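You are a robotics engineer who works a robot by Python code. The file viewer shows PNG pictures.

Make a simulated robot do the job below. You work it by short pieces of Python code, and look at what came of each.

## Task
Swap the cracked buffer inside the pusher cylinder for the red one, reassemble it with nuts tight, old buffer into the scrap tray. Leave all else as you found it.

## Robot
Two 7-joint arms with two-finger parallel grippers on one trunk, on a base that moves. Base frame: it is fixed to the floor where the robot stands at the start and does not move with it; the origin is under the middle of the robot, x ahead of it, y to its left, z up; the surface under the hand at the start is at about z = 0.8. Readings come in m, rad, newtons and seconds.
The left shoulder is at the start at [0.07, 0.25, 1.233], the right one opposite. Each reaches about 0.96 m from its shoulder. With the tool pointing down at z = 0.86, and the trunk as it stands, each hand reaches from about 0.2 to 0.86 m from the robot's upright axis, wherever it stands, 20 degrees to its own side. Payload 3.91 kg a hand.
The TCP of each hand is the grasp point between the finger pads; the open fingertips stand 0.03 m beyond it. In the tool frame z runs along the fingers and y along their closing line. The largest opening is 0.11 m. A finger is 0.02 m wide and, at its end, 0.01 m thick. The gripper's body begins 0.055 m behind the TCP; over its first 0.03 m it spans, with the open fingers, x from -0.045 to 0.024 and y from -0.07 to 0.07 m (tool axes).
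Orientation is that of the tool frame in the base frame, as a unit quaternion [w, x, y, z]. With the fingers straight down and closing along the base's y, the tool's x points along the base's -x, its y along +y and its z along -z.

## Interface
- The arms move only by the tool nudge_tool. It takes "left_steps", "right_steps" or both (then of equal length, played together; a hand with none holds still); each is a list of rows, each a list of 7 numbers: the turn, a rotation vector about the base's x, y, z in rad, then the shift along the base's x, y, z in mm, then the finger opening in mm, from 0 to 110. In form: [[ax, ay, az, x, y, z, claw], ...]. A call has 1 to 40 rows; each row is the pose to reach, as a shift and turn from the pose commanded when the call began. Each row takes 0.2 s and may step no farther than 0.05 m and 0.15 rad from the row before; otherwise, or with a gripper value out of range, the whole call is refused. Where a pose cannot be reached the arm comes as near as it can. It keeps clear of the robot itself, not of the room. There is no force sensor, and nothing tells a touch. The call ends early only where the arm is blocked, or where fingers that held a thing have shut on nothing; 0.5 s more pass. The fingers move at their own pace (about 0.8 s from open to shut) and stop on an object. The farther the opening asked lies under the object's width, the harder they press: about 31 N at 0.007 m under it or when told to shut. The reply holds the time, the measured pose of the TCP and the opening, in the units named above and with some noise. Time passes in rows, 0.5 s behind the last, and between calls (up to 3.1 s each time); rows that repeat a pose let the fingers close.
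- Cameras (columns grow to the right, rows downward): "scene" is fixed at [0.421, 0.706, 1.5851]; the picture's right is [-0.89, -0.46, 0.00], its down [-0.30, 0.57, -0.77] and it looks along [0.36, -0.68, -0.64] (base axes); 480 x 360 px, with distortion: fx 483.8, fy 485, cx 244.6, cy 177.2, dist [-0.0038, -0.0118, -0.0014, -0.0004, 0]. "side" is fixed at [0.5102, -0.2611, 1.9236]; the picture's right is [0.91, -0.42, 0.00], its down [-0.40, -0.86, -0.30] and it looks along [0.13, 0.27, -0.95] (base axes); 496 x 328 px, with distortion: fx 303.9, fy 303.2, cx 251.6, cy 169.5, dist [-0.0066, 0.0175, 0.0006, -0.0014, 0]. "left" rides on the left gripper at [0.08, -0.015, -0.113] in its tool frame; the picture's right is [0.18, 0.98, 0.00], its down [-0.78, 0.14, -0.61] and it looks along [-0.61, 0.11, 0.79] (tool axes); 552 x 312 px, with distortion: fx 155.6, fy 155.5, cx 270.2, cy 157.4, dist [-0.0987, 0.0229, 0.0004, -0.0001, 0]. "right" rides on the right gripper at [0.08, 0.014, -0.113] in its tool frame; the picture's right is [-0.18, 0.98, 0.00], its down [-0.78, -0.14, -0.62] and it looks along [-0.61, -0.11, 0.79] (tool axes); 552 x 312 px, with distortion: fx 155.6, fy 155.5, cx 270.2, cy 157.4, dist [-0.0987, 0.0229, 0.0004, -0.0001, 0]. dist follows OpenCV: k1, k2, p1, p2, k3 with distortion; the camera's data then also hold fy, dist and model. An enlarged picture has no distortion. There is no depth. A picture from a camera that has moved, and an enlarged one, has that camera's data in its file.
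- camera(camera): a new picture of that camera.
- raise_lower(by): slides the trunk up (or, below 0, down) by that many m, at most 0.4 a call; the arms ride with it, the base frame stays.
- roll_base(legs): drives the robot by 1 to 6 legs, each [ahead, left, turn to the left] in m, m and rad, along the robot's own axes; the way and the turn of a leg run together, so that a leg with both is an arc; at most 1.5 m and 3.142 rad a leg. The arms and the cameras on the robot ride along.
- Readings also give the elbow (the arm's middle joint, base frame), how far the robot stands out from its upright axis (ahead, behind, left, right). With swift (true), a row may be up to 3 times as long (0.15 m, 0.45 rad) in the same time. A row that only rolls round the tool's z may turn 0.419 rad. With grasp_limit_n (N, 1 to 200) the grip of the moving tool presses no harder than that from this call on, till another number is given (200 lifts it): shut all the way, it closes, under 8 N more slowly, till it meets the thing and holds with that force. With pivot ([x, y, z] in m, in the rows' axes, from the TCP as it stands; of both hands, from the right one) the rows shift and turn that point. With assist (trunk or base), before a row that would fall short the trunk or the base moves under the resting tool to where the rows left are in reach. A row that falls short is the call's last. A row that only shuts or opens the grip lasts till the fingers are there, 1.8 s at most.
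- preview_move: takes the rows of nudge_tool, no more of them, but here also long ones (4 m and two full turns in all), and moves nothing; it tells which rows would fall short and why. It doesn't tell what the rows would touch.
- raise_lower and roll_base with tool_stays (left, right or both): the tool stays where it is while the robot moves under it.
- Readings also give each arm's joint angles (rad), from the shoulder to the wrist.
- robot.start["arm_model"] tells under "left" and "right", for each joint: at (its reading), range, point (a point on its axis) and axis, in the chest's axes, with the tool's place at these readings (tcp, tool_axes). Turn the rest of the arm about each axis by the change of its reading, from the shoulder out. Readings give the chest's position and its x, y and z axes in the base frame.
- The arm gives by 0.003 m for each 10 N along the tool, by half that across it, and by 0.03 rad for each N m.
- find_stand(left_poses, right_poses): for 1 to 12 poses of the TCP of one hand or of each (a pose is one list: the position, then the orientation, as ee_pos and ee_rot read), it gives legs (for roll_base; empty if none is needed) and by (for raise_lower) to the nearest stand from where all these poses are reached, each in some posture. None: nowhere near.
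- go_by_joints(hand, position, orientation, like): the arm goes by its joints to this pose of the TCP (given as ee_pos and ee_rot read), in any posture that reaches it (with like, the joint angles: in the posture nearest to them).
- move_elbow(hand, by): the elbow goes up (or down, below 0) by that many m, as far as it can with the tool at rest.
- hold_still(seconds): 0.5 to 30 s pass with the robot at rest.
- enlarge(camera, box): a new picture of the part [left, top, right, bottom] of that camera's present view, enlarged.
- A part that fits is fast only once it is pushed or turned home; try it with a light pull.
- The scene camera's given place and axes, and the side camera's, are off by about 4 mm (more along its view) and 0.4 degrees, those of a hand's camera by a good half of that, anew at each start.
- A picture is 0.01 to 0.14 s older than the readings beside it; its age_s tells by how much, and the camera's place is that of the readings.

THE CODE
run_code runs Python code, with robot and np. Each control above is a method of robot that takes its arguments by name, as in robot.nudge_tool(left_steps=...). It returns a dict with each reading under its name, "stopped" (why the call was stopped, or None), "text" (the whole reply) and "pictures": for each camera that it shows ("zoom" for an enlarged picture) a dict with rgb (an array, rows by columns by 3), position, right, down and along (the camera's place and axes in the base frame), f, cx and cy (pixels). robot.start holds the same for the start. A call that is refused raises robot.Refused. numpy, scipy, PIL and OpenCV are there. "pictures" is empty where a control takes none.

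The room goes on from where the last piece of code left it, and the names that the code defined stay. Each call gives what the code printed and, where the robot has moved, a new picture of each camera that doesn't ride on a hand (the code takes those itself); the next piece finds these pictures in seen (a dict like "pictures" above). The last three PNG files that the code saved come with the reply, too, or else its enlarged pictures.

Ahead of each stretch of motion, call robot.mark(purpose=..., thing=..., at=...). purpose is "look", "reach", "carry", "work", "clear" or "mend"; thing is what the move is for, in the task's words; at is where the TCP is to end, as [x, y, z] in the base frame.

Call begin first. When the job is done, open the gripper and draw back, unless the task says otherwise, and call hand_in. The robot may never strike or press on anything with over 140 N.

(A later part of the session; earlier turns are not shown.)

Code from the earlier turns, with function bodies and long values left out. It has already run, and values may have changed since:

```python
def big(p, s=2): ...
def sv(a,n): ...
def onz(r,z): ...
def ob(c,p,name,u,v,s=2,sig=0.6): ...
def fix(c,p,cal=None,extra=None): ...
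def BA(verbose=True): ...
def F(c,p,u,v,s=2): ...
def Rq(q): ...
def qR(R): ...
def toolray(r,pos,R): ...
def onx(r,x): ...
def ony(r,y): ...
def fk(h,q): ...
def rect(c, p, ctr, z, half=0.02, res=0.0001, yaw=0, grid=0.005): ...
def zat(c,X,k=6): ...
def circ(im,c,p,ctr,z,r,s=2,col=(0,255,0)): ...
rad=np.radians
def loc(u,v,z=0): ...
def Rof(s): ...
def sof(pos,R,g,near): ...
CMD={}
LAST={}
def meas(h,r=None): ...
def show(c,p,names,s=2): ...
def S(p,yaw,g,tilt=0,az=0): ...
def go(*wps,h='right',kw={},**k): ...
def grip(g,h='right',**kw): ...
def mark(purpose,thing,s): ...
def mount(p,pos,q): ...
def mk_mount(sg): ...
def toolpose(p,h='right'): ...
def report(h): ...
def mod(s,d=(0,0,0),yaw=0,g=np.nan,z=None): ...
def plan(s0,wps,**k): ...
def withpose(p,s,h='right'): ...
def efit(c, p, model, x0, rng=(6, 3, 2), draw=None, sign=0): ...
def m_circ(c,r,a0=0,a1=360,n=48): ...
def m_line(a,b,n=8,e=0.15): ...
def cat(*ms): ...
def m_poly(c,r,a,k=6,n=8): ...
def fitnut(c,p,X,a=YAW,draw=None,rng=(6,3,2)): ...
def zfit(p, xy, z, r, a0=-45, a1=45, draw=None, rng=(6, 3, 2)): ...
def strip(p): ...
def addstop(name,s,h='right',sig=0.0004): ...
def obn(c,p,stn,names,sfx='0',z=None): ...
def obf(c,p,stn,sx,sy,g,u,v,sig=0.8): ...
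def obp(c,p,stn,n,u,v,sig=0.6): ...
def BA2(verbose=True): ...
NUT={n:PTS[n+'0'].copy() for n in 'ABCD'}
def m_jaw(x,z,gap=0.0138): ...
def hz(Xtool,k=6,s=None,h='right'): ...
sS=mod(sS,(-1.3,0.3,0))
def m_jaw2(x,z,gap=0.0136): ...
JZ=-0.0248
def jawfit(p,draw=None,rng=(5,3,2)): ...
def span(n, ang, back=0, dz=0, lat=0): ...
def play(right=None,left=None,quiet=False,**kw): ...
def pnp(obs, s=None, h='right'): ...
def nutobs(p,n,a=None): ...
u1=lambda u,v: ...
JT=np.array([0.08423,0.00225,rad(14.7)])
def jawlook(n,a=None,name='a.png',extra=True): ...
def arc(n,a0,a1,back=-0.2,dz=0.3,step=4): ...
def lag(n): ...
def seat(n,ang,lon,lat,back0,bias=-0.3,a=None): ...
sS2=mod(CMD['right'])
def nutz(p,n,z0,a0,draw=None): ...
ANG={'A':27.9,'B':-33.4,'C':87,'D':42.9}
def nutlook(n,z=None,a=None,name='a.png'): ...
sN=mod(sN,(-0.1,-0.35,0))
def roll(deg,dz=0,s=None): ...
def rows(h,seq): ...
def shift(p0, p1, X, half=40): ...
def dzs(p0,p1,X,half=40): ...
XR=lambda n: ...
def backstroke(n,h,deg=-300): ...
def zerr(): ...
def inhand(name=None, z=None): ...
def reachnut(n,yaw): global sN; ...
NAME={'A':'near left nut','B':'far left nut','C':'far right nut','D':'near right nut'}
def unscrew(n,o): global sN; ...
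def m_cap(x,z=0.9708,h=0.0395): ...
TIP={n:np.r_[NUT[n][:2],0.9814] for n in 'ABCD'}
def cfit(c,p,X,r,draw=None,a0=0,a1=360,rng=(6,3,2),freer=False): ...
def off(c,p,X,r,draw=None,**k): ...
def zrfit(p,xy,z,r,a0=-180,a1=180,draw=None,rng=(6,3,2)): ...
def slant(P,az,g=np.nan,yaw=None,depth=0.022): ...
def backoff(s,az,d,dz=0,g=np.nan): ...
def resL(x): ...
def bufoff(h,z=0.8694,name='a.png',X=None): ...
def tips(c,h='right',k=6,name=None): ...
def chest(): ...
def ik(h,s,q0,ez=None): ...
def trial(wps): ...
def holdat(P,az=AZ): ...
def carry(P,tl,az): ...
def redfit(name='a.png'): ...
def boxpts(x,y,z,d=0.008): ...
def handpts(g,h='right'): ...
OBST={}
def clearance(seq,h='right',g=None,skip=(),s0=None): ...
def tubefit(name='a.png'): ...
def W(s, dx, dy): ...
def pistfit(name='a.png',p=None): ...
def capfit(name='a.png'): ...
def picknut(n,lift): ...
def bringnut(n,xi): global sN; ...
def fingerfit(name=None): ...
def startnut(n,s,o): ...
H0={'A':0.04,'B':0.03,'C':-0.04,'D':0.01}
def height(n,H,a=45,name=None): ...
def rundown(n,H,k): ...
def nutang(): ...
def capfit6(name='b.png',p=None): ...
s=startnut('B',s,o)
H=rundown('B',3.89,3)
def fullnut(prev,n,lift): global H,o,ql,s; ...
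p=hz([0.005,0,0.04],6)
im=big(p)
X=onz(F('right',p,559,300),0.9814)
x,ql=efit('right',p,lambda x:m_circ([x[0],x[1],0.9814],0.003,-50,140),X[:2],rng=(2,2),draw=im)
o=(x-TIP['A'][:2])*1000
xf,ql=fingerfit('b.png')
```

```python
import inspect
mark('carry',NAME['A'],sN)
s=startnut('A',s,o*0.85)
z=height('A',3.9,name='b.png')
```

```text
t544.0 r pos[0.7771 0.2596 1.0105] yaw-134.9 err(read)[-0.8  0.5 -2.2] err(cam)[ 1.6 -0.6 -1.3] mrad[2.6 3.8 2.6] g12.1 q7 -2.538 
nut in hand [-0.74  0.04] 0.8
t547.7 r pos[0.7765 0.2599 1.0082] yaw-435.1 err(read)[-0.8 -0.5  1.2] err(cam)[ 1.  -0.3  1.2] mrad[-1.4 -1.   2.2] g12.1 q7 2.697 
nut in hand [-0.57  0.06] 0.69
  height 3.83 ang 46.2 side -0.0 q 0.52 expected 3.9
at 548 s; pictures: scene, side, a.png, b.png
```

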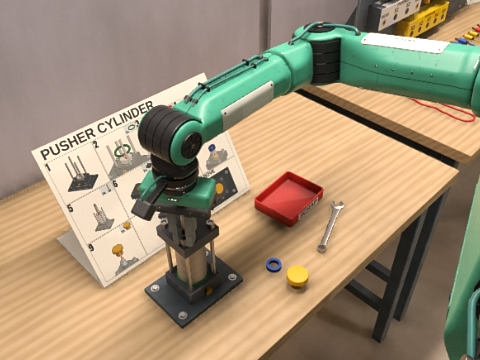

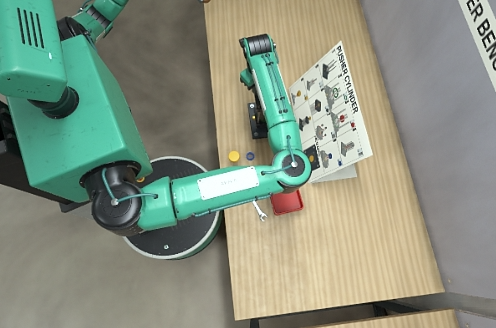

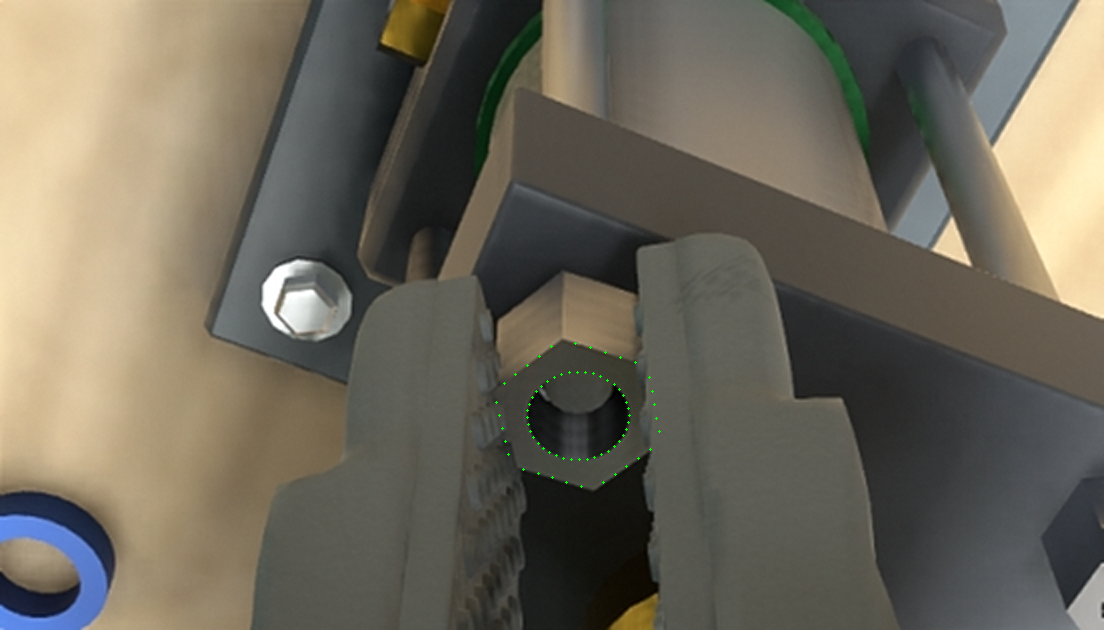

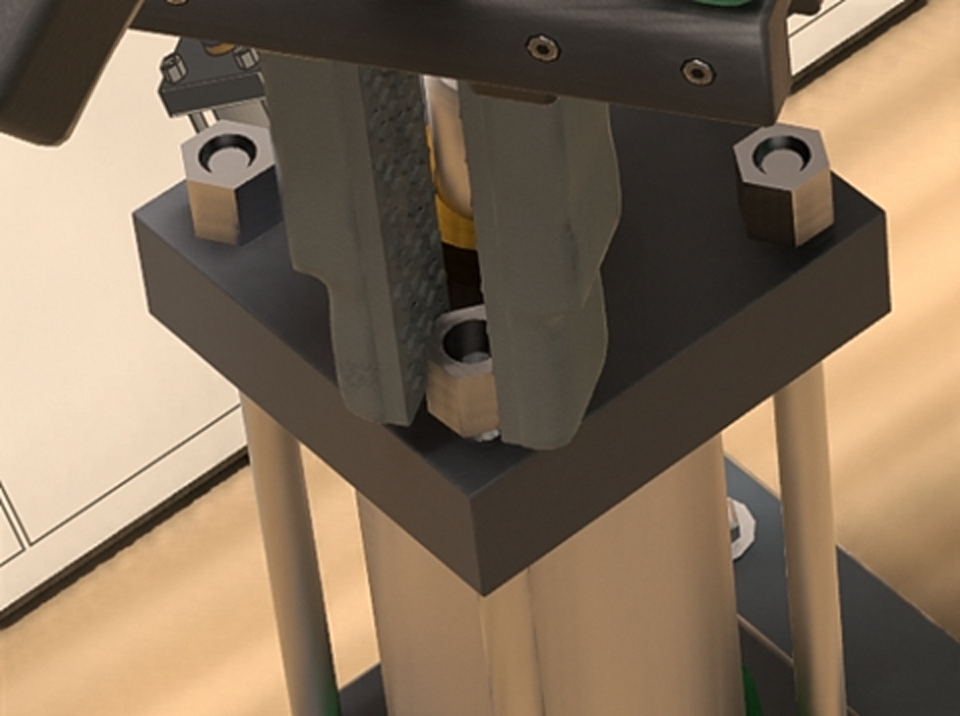

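```python
H=rundown('A',3.9,3)
z=height('A',H,name='b.png')
```

```text
height 3.84 ang 45.9 side -0.0 q 0.92 expected 3.9
  height 2.79 ang 45.0 side 0.03 q 0.77 expected 2.8
  height 1.75 ang 45.4 side 0.03 q 0.85 expected 1.75
  height 0.67 ang 44.8 side 0.01 q 0.94 expected 0.71
left to go 0.76 mm = 235 deg
  height 4.68 ang 91.1 side 1.25 q 0.06 expected 0.71
at 576 s; pictures: scene, side, b.png
```

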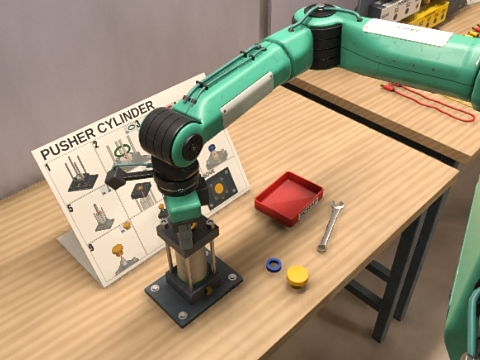

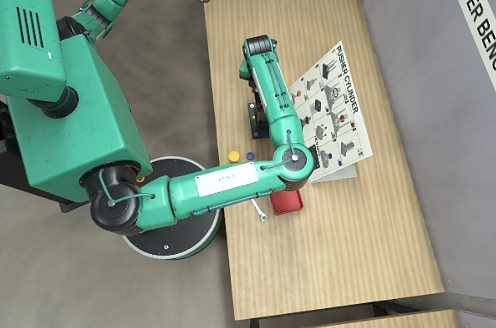

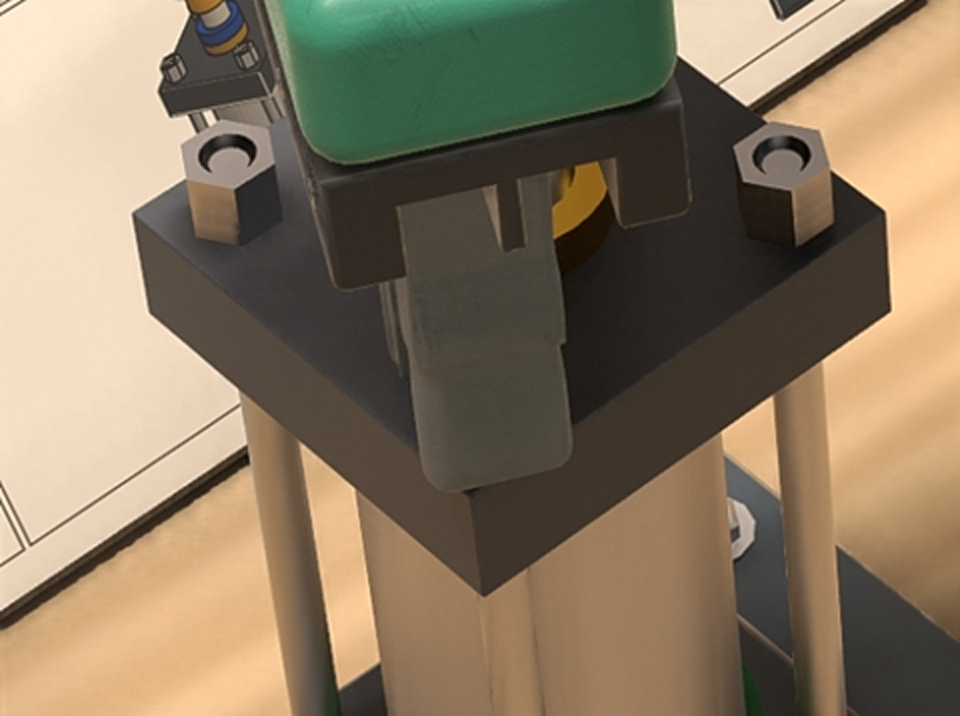

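```python
play(right=roll(-213,-0.75)); nutang(); capfit6()
p=zat('scene',[0.61,-0.05,0.80],4); sv(big(p),'c.png')
print(sS,sS2,JT,JZ)
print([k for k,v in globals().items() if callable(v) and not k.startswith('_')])
```

```text
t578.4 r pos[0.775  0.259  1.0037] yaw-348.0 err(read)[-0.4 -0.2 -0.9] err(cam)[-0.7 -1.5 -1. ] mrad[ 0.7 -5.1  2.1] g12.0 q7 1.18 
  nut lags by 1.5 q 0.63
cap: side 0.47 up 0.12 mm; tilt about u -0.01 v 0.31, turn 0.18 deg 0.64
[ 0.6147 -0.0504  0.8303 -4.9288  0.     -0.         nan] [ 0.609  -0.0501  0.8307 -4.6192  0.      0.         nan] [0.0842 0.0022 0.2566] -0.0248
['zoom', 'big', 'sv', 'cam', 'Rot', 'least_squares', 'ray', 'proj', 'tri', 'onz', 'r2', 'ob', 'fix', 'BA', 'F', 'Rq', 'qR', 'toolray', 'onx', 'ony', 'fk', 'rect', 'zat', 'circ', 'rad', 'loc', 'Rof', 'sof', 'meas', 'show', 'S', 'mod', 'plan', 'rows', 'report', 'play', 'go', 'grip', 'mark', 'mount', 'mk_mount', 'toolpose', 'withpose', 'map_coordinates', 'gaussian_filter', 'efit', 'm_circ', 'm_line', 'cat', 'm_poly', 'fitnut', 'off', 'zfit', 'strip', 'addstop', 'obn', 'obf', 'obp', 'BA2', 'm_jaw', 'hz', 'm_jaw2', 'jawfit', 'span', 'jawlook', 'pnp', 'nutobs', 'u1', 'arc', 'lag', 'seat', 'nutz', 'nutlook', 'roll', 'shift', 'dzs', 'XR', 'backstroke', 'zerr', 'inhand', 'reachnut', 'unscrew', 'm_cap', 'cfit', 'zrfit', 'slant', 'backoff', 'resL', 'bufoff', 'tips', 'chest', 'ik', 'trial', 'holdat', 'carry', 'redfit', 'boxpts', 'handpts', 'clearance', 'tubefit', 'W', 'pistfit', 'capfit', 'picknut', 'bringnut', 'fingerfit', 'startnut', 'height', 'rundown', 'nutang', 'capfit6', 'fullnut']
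at 578 s; pictures: scene, side, a.png, b.png, c.png
```

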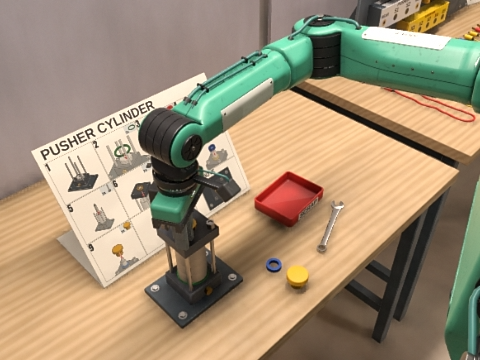

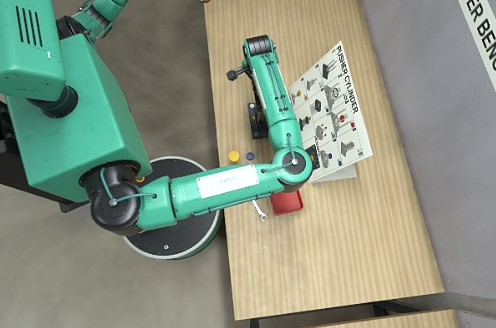

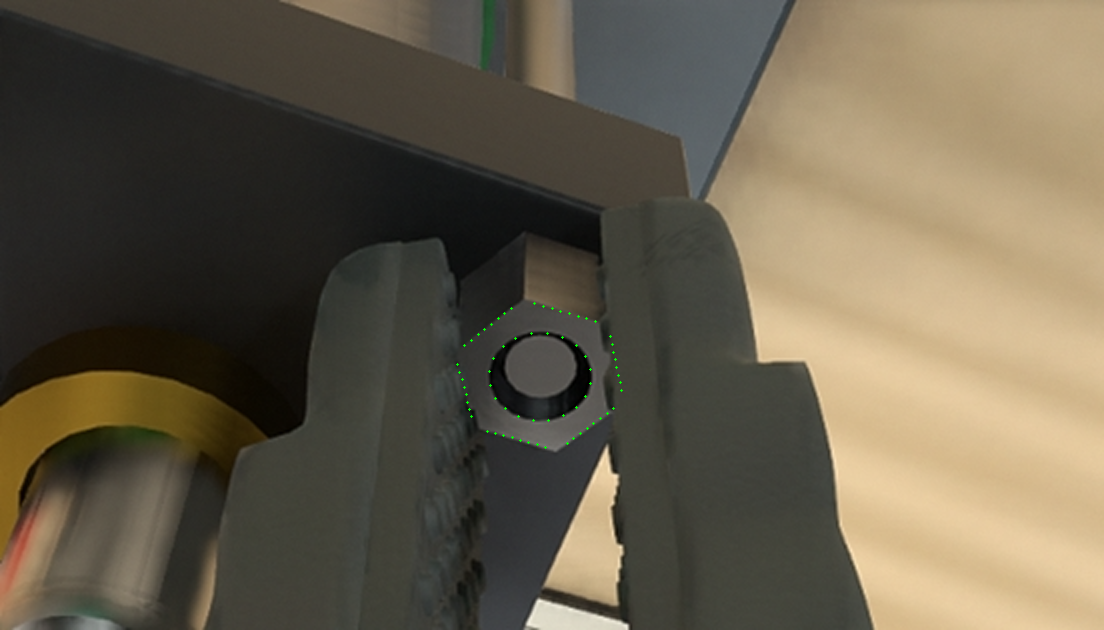

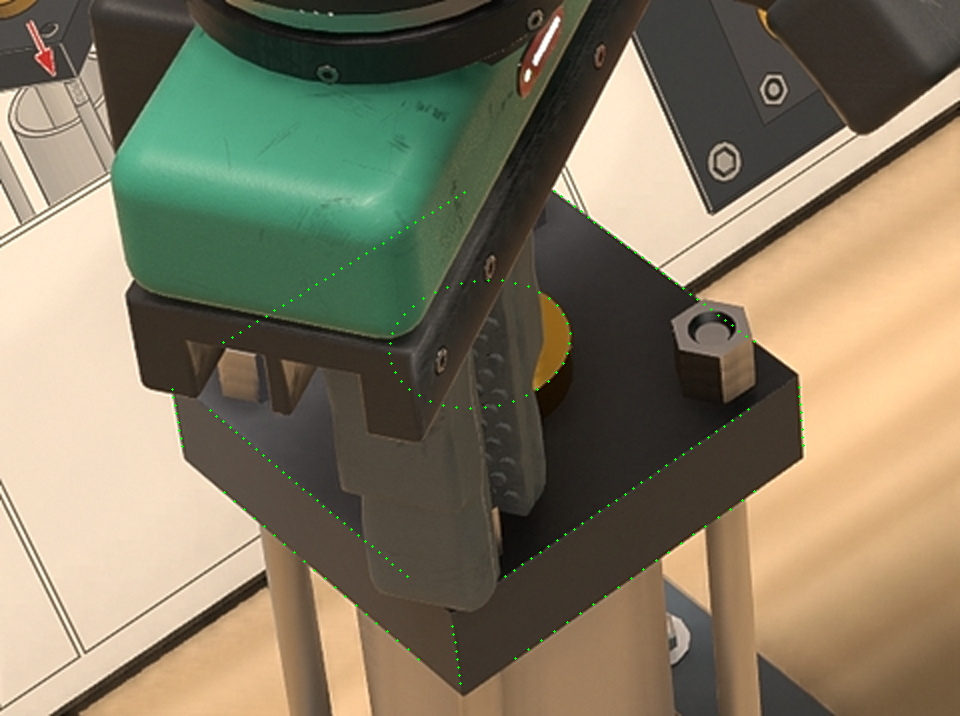

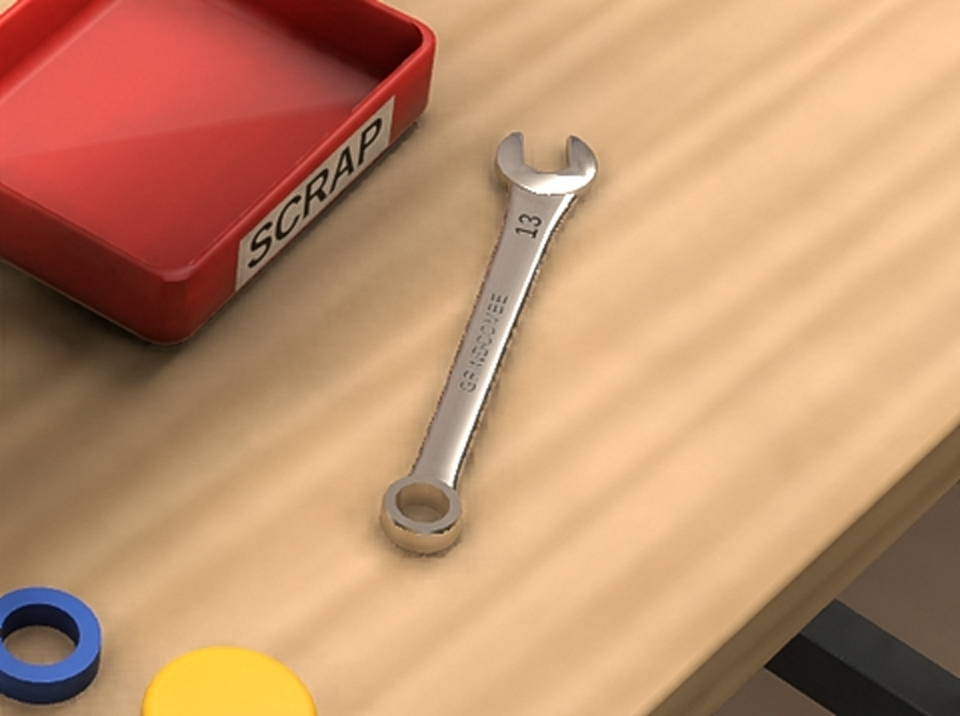

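```python
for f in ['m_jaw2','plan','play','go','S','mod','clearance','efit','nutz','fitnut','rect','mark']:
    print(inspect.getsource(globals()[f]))
p=zat('scene',[0.61,-0.05,0.80],4); im=big(p)
al=sS2[3]+np.pi; R2=np.array([[np.cos(al),-np.sin(al)],[np.sin(al),np.cos(al)]])
x0=np.r_[sS2[:2]+R2@JT[:2],al+JT[2]]
x,ql=efit('scene',p,lambda x:m_jaw2(x,0.8303+JZ),x0,rng=(8,4,2),draw=im); print(x0,x,ql,(x-x0)*1000)
pf=fix('scene',p)
print(onz(pf,(422/2,503/2),0.809) if True else '')
sv(im,'a.png')
```

```text
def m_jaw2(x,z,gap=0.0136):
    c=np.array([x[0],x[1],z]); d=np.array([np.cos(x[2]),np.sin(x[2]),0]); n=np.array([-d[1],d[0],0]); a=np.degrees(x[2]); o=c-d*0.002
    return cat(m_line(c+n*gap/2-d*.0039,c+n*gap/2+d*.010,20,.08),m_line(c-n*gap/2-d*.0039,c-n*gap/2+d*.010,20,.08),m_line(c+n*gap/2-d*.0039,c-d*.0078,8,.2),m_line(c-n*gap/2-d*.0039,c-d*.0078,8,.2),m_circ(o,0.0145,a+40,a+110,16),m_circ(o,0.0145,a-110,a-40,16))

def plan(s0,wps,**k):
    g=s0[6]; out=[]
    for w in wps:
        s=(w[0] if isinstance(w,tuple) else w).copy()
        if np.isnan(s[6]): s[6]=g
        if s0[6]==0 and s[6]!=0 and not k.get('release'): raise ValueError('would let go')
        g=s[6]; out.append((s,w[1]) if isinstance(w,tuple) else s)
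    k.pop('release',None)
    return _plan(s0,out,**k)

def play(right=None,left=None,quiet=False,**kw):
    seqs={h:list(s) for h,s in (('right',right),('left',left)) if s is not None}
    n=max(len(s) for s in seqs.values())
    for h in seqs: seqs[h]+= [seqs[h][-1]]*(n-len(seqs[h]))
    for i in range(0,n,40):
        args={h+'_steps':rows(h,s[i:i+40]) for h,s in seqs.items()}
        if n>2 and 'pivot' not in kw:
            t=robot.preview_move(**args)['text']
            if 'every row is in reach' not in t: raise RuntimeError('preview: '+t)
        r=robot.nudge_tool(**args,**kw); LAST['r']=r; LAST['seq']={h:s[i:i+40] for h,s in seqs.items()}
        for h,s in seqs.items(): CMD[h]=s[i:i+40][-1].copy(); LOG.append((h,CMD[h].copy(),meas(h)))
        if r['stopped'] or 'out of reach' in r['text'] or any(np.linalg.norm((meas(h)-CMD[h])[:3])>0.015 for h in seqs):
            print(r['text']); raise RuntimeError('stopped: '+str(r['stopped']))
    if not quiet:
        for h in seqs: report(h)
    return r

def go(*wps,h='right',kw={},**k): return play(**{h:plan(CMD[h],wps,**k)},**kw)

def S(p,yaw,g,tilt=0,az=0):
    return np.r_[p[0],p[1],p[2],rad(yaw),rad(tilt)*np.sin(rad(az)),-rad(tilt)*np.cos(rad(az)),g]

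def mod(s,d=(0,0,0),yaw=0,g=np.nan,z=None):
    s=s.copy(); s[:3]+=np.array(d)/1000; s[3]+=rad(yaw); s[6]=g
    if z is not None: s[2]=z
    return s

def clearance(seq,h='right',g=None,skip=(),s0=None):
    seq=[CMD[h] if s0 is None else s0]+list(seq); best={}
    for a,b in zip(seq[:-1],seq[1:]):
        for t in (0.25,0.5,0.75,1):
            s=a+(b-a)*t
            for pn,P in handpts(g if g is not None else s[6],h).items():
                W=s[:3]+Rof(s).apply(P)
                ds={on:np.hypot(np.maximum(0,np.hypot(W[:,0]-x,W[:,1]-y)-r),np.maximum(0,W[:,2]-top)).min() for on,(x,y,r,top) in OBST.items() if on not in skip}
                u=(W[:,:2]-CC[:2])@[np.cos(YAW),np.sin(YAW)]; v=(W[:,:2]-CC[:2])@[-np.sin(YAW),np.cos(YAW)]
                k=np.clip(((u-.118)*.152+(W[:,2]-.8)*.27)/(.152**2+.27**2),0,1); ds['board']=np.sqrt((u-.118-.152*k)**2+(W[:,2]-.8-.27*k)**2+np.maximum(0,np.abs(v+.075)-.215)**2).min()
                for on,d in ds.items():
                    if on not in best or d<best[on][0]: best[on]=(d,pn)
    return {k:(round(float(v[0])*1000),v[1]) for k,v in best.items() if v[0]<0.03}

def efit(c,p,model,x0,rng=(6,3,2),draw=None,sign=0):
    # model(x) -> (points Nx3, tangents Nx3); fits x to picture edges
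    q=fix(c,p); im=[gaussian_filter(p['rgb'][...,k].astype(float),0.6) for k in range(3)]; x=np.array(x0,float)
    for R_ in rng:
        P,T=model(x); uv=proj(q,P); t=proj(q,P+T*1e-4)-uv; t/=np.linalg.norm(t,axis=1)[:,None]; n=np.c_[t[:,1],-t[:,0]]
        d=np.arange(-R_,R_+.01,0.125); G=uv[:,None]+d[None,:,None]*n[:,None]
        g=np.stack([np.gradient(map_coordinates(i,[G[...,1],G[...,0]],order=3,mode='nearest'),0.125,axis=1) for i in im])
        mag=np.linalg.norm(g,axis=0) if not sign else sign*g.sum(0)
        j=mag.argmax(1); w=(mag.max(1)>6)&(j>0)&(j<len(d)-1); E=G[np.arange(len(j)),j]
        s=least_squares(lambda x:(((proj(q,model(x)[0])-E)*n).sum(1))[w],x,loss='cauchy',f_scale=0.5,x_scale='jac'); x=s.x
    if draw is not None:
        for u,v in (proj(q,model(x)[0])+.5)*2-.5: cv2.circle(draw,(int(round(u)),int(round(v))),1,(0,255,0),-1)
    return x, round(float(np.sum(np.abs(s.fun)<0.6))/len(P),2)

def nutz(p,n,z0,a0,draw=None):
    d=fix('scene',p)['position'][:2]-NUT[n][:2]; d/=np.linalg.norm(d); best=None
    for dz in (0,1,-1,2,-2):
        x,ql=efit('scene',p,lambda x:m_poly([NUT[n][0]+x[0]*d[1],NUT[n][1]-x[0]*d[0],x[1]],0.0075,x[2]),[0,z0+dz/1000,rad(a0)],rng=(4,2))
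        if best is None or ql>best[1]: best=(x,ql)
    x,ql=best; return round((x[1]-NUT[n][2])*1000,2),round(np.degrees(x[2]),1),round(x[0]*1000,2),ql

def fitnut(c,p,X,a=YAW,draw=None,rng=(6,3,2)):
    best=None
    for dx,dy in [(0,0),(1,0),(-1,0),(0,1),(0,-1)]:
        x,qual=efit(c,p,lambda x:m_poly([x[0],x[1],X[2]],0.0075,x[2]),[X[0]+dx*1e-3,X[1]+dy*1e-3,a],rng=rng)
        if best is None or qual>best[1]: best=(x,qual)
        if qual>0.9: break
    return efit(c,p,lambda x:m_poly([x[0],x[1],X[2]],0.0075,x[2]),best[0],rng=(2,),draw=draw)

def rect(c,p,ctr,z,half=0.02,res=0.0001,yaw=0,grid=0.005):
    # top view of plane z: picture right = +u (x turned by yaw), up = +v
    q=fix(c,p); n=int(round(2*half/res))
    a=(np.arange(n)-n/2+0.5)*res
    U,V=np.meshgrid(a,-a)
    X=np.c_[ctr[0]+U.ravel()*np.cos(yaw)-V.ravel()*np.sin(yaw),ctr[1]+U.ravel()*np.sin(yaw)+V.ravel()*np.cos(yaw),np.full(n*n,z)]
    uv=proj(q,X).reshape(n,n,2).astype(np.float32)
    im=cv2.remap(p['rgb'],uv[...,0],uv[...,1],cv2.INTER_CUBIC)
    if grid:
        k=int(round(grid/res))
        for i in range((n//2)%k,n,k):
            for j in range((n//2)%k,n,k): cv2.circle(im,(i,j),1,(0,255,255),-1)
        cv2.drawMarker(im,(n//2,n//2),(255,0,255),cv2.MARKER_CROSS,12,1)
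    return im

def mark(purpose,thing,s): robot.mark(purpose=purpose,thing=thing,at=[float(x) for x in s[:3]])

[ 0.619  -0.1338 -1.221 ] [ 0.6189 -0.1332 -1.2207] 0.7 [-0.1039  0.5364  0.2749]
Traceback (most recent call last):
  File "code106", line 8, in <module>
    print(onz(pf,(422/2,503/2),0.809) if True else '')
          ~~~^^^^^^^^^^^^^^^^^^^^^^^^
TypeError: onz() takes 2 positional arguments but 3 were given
at 578 s; pictures: 1364_zoom.png
```

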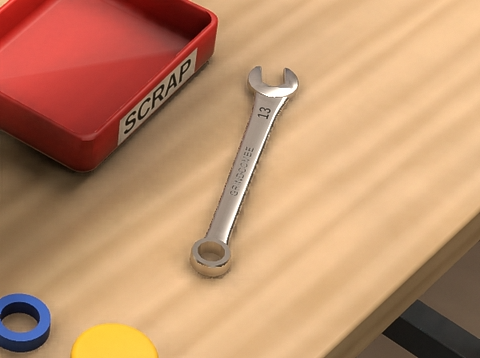

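```python
ANG['A']=13
c=CMD['right']
up=mod(c,(0,0,58),g=19.5)
seq=plan(mod(c,g=19.5),[(mod(c,(0,0,20),g=19.5),12),(up,25),mod(sS2,(60,90,210),g=30),mod(sS2,(0,0,70),g=30),(mod(sS2,(0,0,14),g=30),20)])
print(len(seq),clearance(seq[4:],s0=seq[3],skip=('knob',)),OBST)
mark('clear',NAME['A'],up)
grip(19.5)
print(height('A',0.0,13))
mark('reach','spanner',sS2)
play(right=seq)
p=hz([0.085,-0.002,0.039],4); im=big(p)
x,ql=efit('right',p,lambda x:m_jaw2(x,0.8303+JZ),x0,rng=(8,4,2),draw=im); print(x0,x,ql,(x-x0)*1000)
sv(im,'a.png'); sv(big(hz([0,0,0.035],3)),'b.png')
for n in 'ABCD': height(n,0,12)
capfit6('c.png')
```

```text
21 {'piston': (12, 'fingers')} {'rodA': (np.float64(0.775734922087779), np.float64(0.26051380656242984), 0.004, 0.9815), 'rodB': (np.float64(0.8308572907058965), np.float64(0.2424923256709964), 0.004, 0.9815), 'rodC': (np.float64(0.8127859534309727), np.float64(0.18742926832768325), 0.004, 0.9815), 'rodD': (np.float64(0.7576908451257826), np.float64(0.2054426474781511), 0.004, 0.9815), 'tube': (np.float64(0.7942672528376077), np.float64(0.22396951200981516), 0.0284, 0.95), 'piston': (np.float64(0.7942672528376077), np.float64(0.22396951200981516), 0.01, 1.019), 'knob': (np.float64(0.615391866822986), np.float64(0.12447181838127375), 0.0215, 0.832), 'cap0': (np.float64(0.7564298776219912), np.float64(0.20477750750813117), 0.0142, 0.971), 'cap1': (np.float64(0.7657525629789574), np.float64(0.23329219736678136), 0.0142, 0.971), 'cap2': (np.float64(0.7750752483359237), np.float64(0.26180688722543155), 0.0142, 0.971), 'cap3': (np.float64(0.7849445674806415), np.float64(0.19545482215116497), 0.0142, 0.971), 'cap4': (np.float64(0.7942672528376077), np.float64(0.22396951200981516), 0.0142, 0.971), 'cap5': (np.float64(0.8035899381945739), np.float64(0.2524842018684654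), 0.0142, 0.971), 'cap6': (np.float64(0.8134592573392917), np.float64(0.18613213679419877), 0.0142, 0.971), 'cap7': (np.float64(0.8227819426962579), np.float64(0.21464682665284895), 0.0142, 0.971), 'cap8': (np.float64(0.8321046280532242), np.float64(0.24316151651149914), 0.0142, 0.971)}
t579.1 r pos[0.775  0.2609 1.0048] yaw-347.9 err(read)[-0.7  0.4 -0.7] err(cam)[-0.7  0.3  0.1] mrad[ 1.9 -3.  -0.2] g19.3 q7 1.182 
  height -0.05 ang 12.1 side -0.04 q 0.29 expected 0.0
(np.float64(-0.05), np.float64(12.1), np.float64(-0.04), 0.29)
t584.4 r pos[ 0.6082 -0.048   0.8447] yaw-264.7 err(read)[-0.9 -0.8  0.5] err(cam)[-0.8  2.1  0. ] mrad[-0.9  5.2 -1.8] g31.1 q7 -0.407 
[ 0.619  -0.1338 -1.221 ] [ 0.6193 -0.1347 -1.1876] 0.55 [ 0.237  -0.9043 33.4095]
  height -0.09 ang 12.1 side -0.01 q 1.0 expected 0
  height 0.08 ang 11.8 side 0.03 q 1.0 expected 0
  height 0.1 ang 12.5 side 0.17 q 0.75 expected 0
  height 0.06 ang 11.8 side 0.02 q 1.0 expected 0
cap: side 0.46 up 0.29 mm; tilt about u 0.17 v -0.10, turn 0.37 deg 0.82
at 584 s; pictures: scene, side, a.png, b.png, c.png
```

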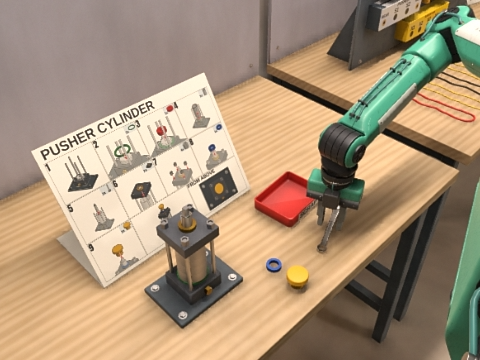

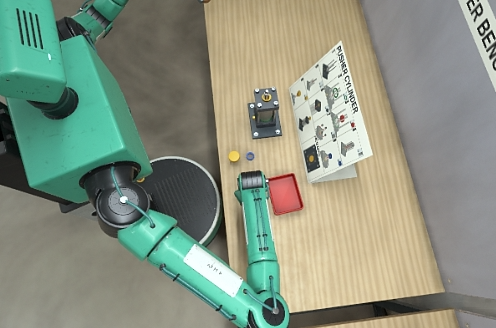

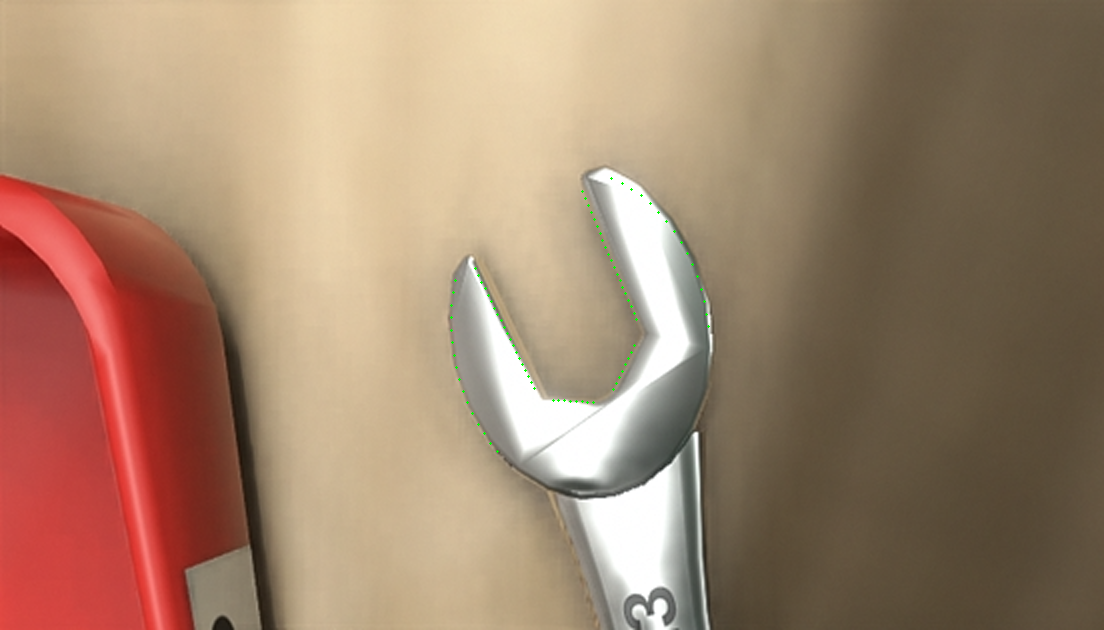

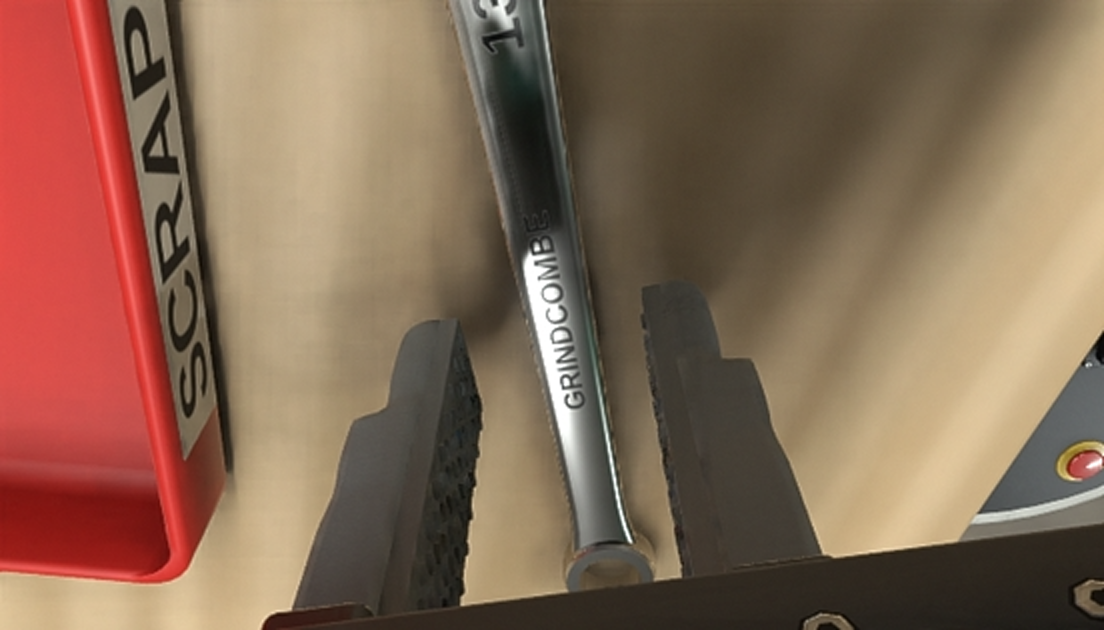

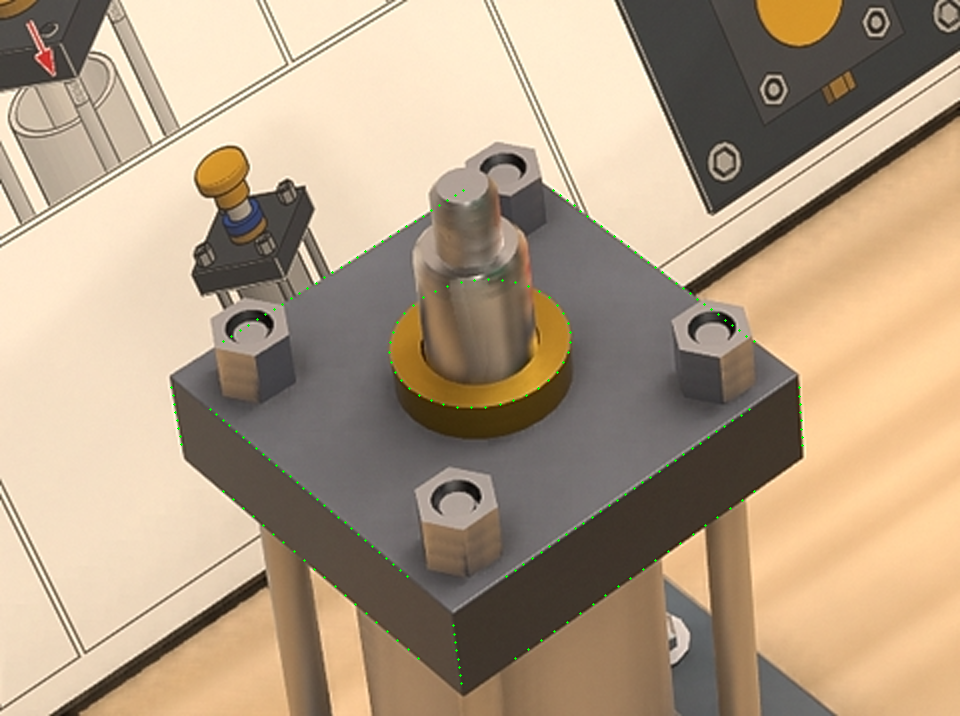

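```python
sG=mod(sS2,(0,-0.5,0),z=0.8303,g=30)
go((mod(sG,(0,0,4),g=30),8),(sG,3))
grip(0)
p=hz([0.085,-0.002,0.025],4); im=big(p); x,ql=jawfit(p,draw=im); print(x[:2]*1000,np.degrees(x[2]),ql); sv(im,'a.png')
sv(big(hz([0,0,0.025],3)),'b.png')
s1=span('C',72,15.3,0.3); print(s1,np.degrees(s1[3]))
seq=plan(CMD['right'],[(mod(sG,(0,0,50)),25),mod(span('C',50,95,0),(0,-40,5)),span('C',72,45,8),(span('C',72,24,0.8),15),(s1,6)])
print(len(seq)); print(np.round(np.array(seq)[:,:4],3))
print(robot.preview_move(right_steps=rows('right',seq))['text'])
```

```text
t585.3 r pos[ 0.6102 -0.0516  0.8292] yaw-264.8 err(read)[-1.3 -0.9  0. ] err(cam)[ 1.2 -1.  -1.1] mrad[-2.1  4.6 -0.3] g31.1 q7 -0.408 
t585.8 r pos[ 0.6099 -0.0512  0.8312] yaw-264.8 err(read)[-1.6 -1.   0. ] err(cam)[ 0.9 -0.6  0.9] mrad[-2.5  2.8  2.9] g12.6 q7 -0.41 
[83.8207  2.7936] 16.588852425027365 0.49
[ 0.7644  0.1008  1.0053 -2.1415  0.     -0.         nan] -122.7
23
[[ 0.609 -0.051  0.837 -4.619]
 [ 0.609 -0.051  0.857 -4.619]
 [ 0.612 -0.047  0.88  -4.531]
 [ 0.617 -0.042  0.894 -4.39 ]
 [ 0.622 -0.037  0.903 -4.249]
 [ 0.627 -0.032  0.912 -4.107]
 [ 0.632 -0.027  0.921 -3.965]
 [ 0.638 -0.022  0.93  -3.824]
 [ 0.643 -0.017  0.938 -3.682]
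 [ 0.648 -0.012  0.947 -3.54 ]
 [ 0.653 -0.007  0.956 -3.398]
 [ 0.658 -0.002  0.965 -3.257]
 [ 0.663  0.003  0.973 -3.115]
 [ 0.668  0.008  0.982 -2.973]
 [ 0.673  0.013  0.991 -2.831]
 [ 0.68   0.019  0.999 -2.69 ]
 [ 0.69   0.027  1.006 -2.548]
 [ 0.707  0.039  1.011 -2.406]
 [ 0.732  0.057  1.012 -2.265]
 [ 0.753  0.072  1.012 -2.159]
 [ 0.76   0.087  1.008 -2.142]
 [ 0.763  0.096  1.006 -2.142]
 [ 0.764  0.101  1.005 -2.142]]
every row is in reach
at 586 s; pictures: scene, side, a.png, b.png
```

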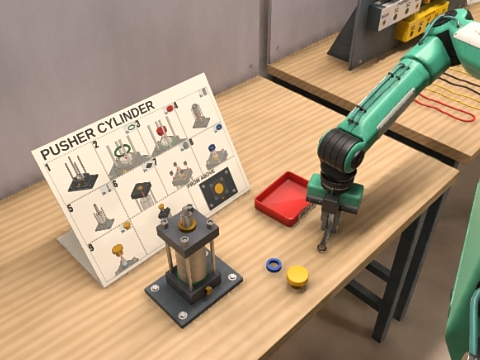

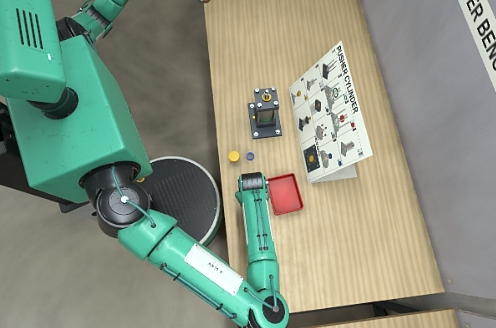

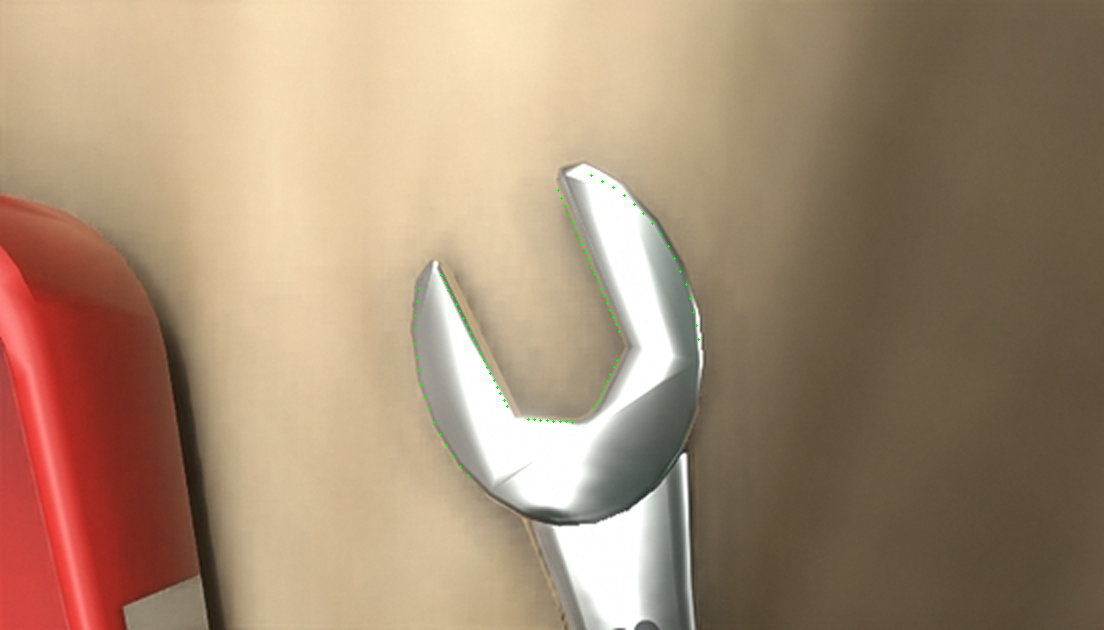

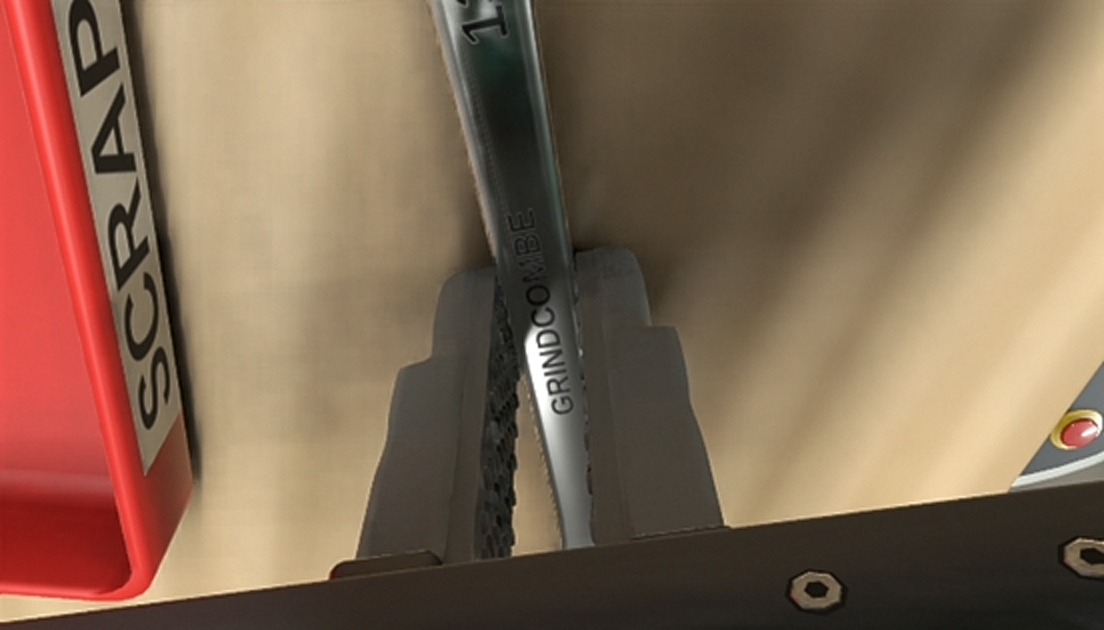

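```python
JT_old=JT.copy(); JT=np.array([0.0840,0.0025,rad(14.9)])
s1=span('C',72,15.8,0.3)
mark('carry','spanner to '+NAME['C'],span('C',72,0,0.3))
go((mod(sG,(0,0,50)),25),mod(span('C',50,95,0),(0,-40,5)),span('C',72,45,8),(span('C',72,24,0.8),15),(s1,5))
lon,lat,da=jawlook('C',a=72)
sv(big(LAST['jp']),'b.png'); sv(big(zat('scene',NUT['C'],6)),'c.png')
```

```text
t591.3 r pos[0.7632 0.101  1.0047] yaw-122.9 err(read)[-2.5 -1.2 -0.7] err(cam)[-1.2  0.5 -0.6] mrad[-0.8 -1.3  2. ] g12.6 q7 -2.864 
jaw fit [83.77  1.86] 14.8 q0.48; nut C ang 71.9 off [1.53 0.42] q0.48; nut from seat: ahead 16.67 left -1.32 turn -0.1
at 591 s; pictures: scene, side, a.png, b.png, c.png
```

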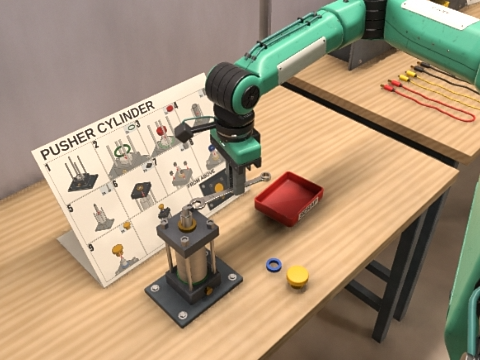

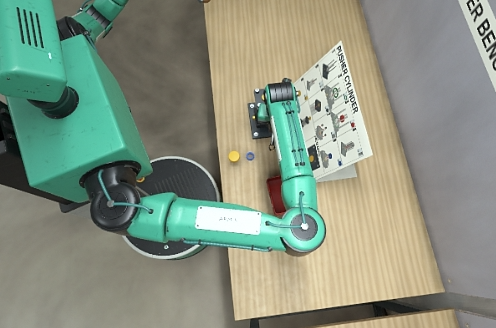

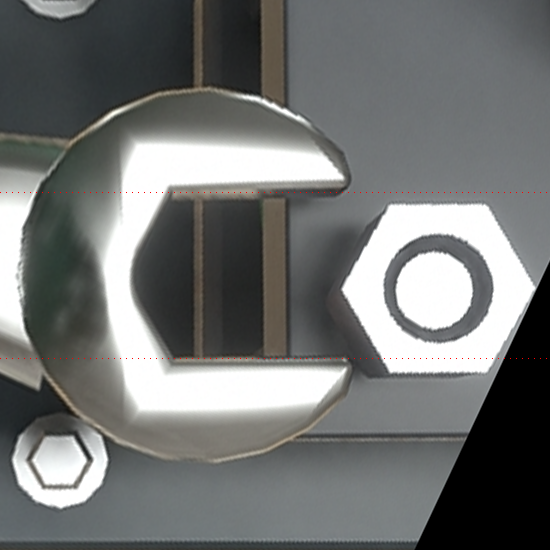

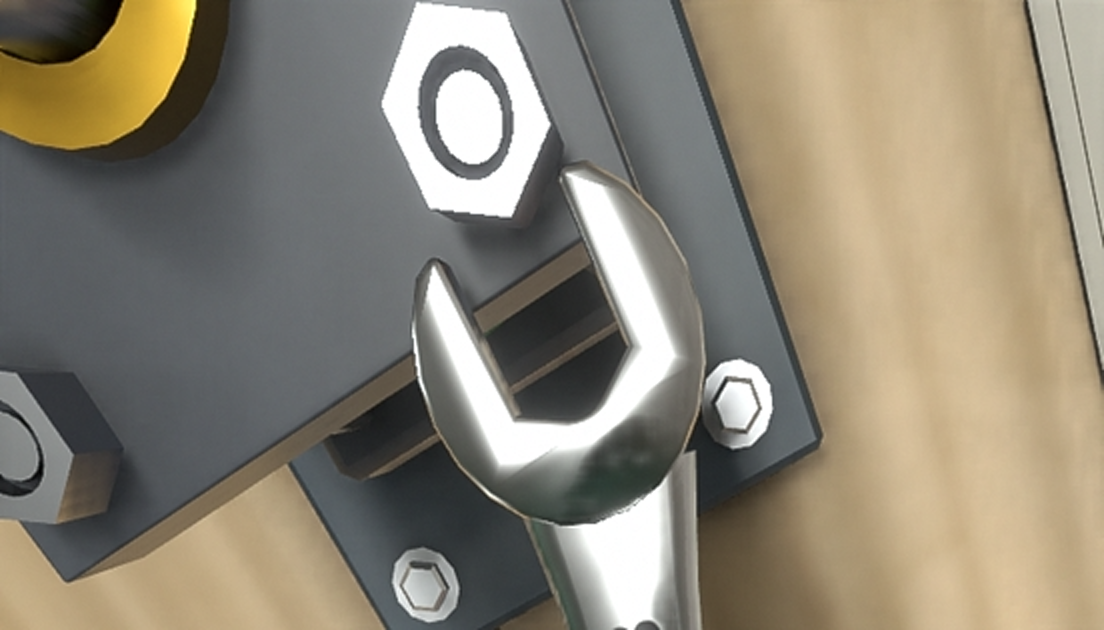

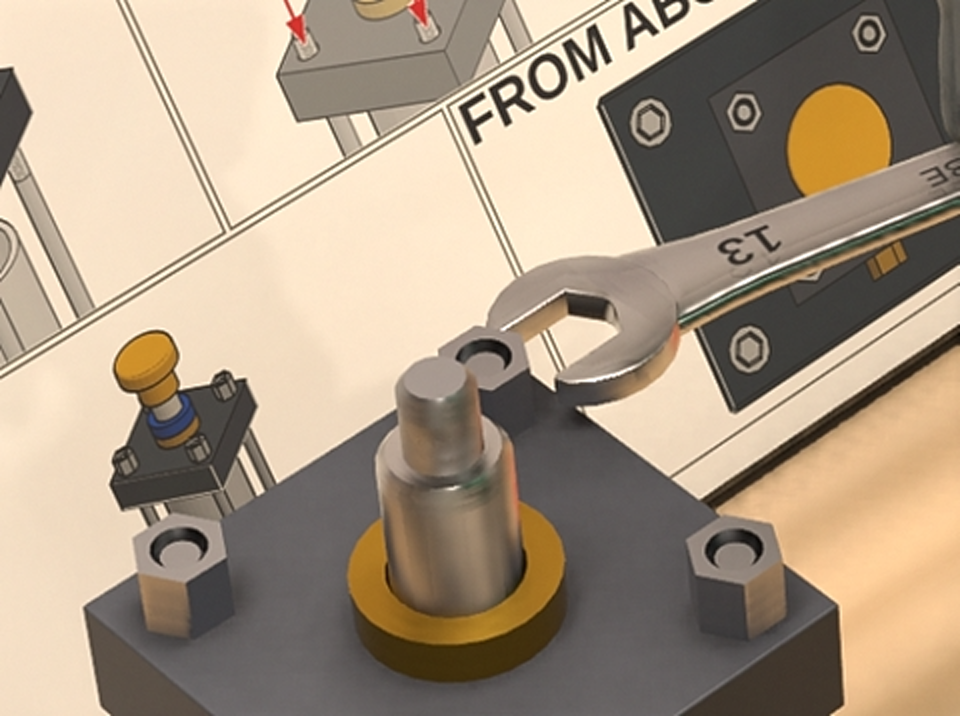

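```python
mark('work',NAME['C']+': tighten it with the spanner',span('C',39,0,0.3))
lon,lat,da=seat('C',72,lon,lat,15.8,bias=-0.2,a=72)
sv(big(zat('scene',NUT['C'],6)),'c.png')
```

```text
t592.5 r pos[0.7656 0.1053 1.0029] yaw-122.9 err(read)[-2.1 -1.2 -1.3] err(cam)[-2.  -1.5 -2.4] mrad[-0.4 -2.1  3.7] g12.6 q7 -2.866 
jaw fit [83.79  1.88] 14.7 q0.4; nut C ang 62.0 off [ 0.33 -0.41] q0.21; nut from seat: ahead 8.54 left 0.69 turn -10.0
t593.5 r pos[0.7681 0.1149 1.0048] yaw-123.0 err(read)[-1.2 -0.5 -1.7] err(cam)[-1.9 -0.7 -0.5] mrad[-2.5 -5.6  5.7] g12.6 q7 -2.857 
jaw fit [84.83  3.29] 16.7 q0.47; nut C ang 73.3 off [0.88 0.92] q0.35; nut from seat: ahead 0.88 left 0.13 turn 1.3
at 594 s; pictures: scene, side, a.png, c.png
```

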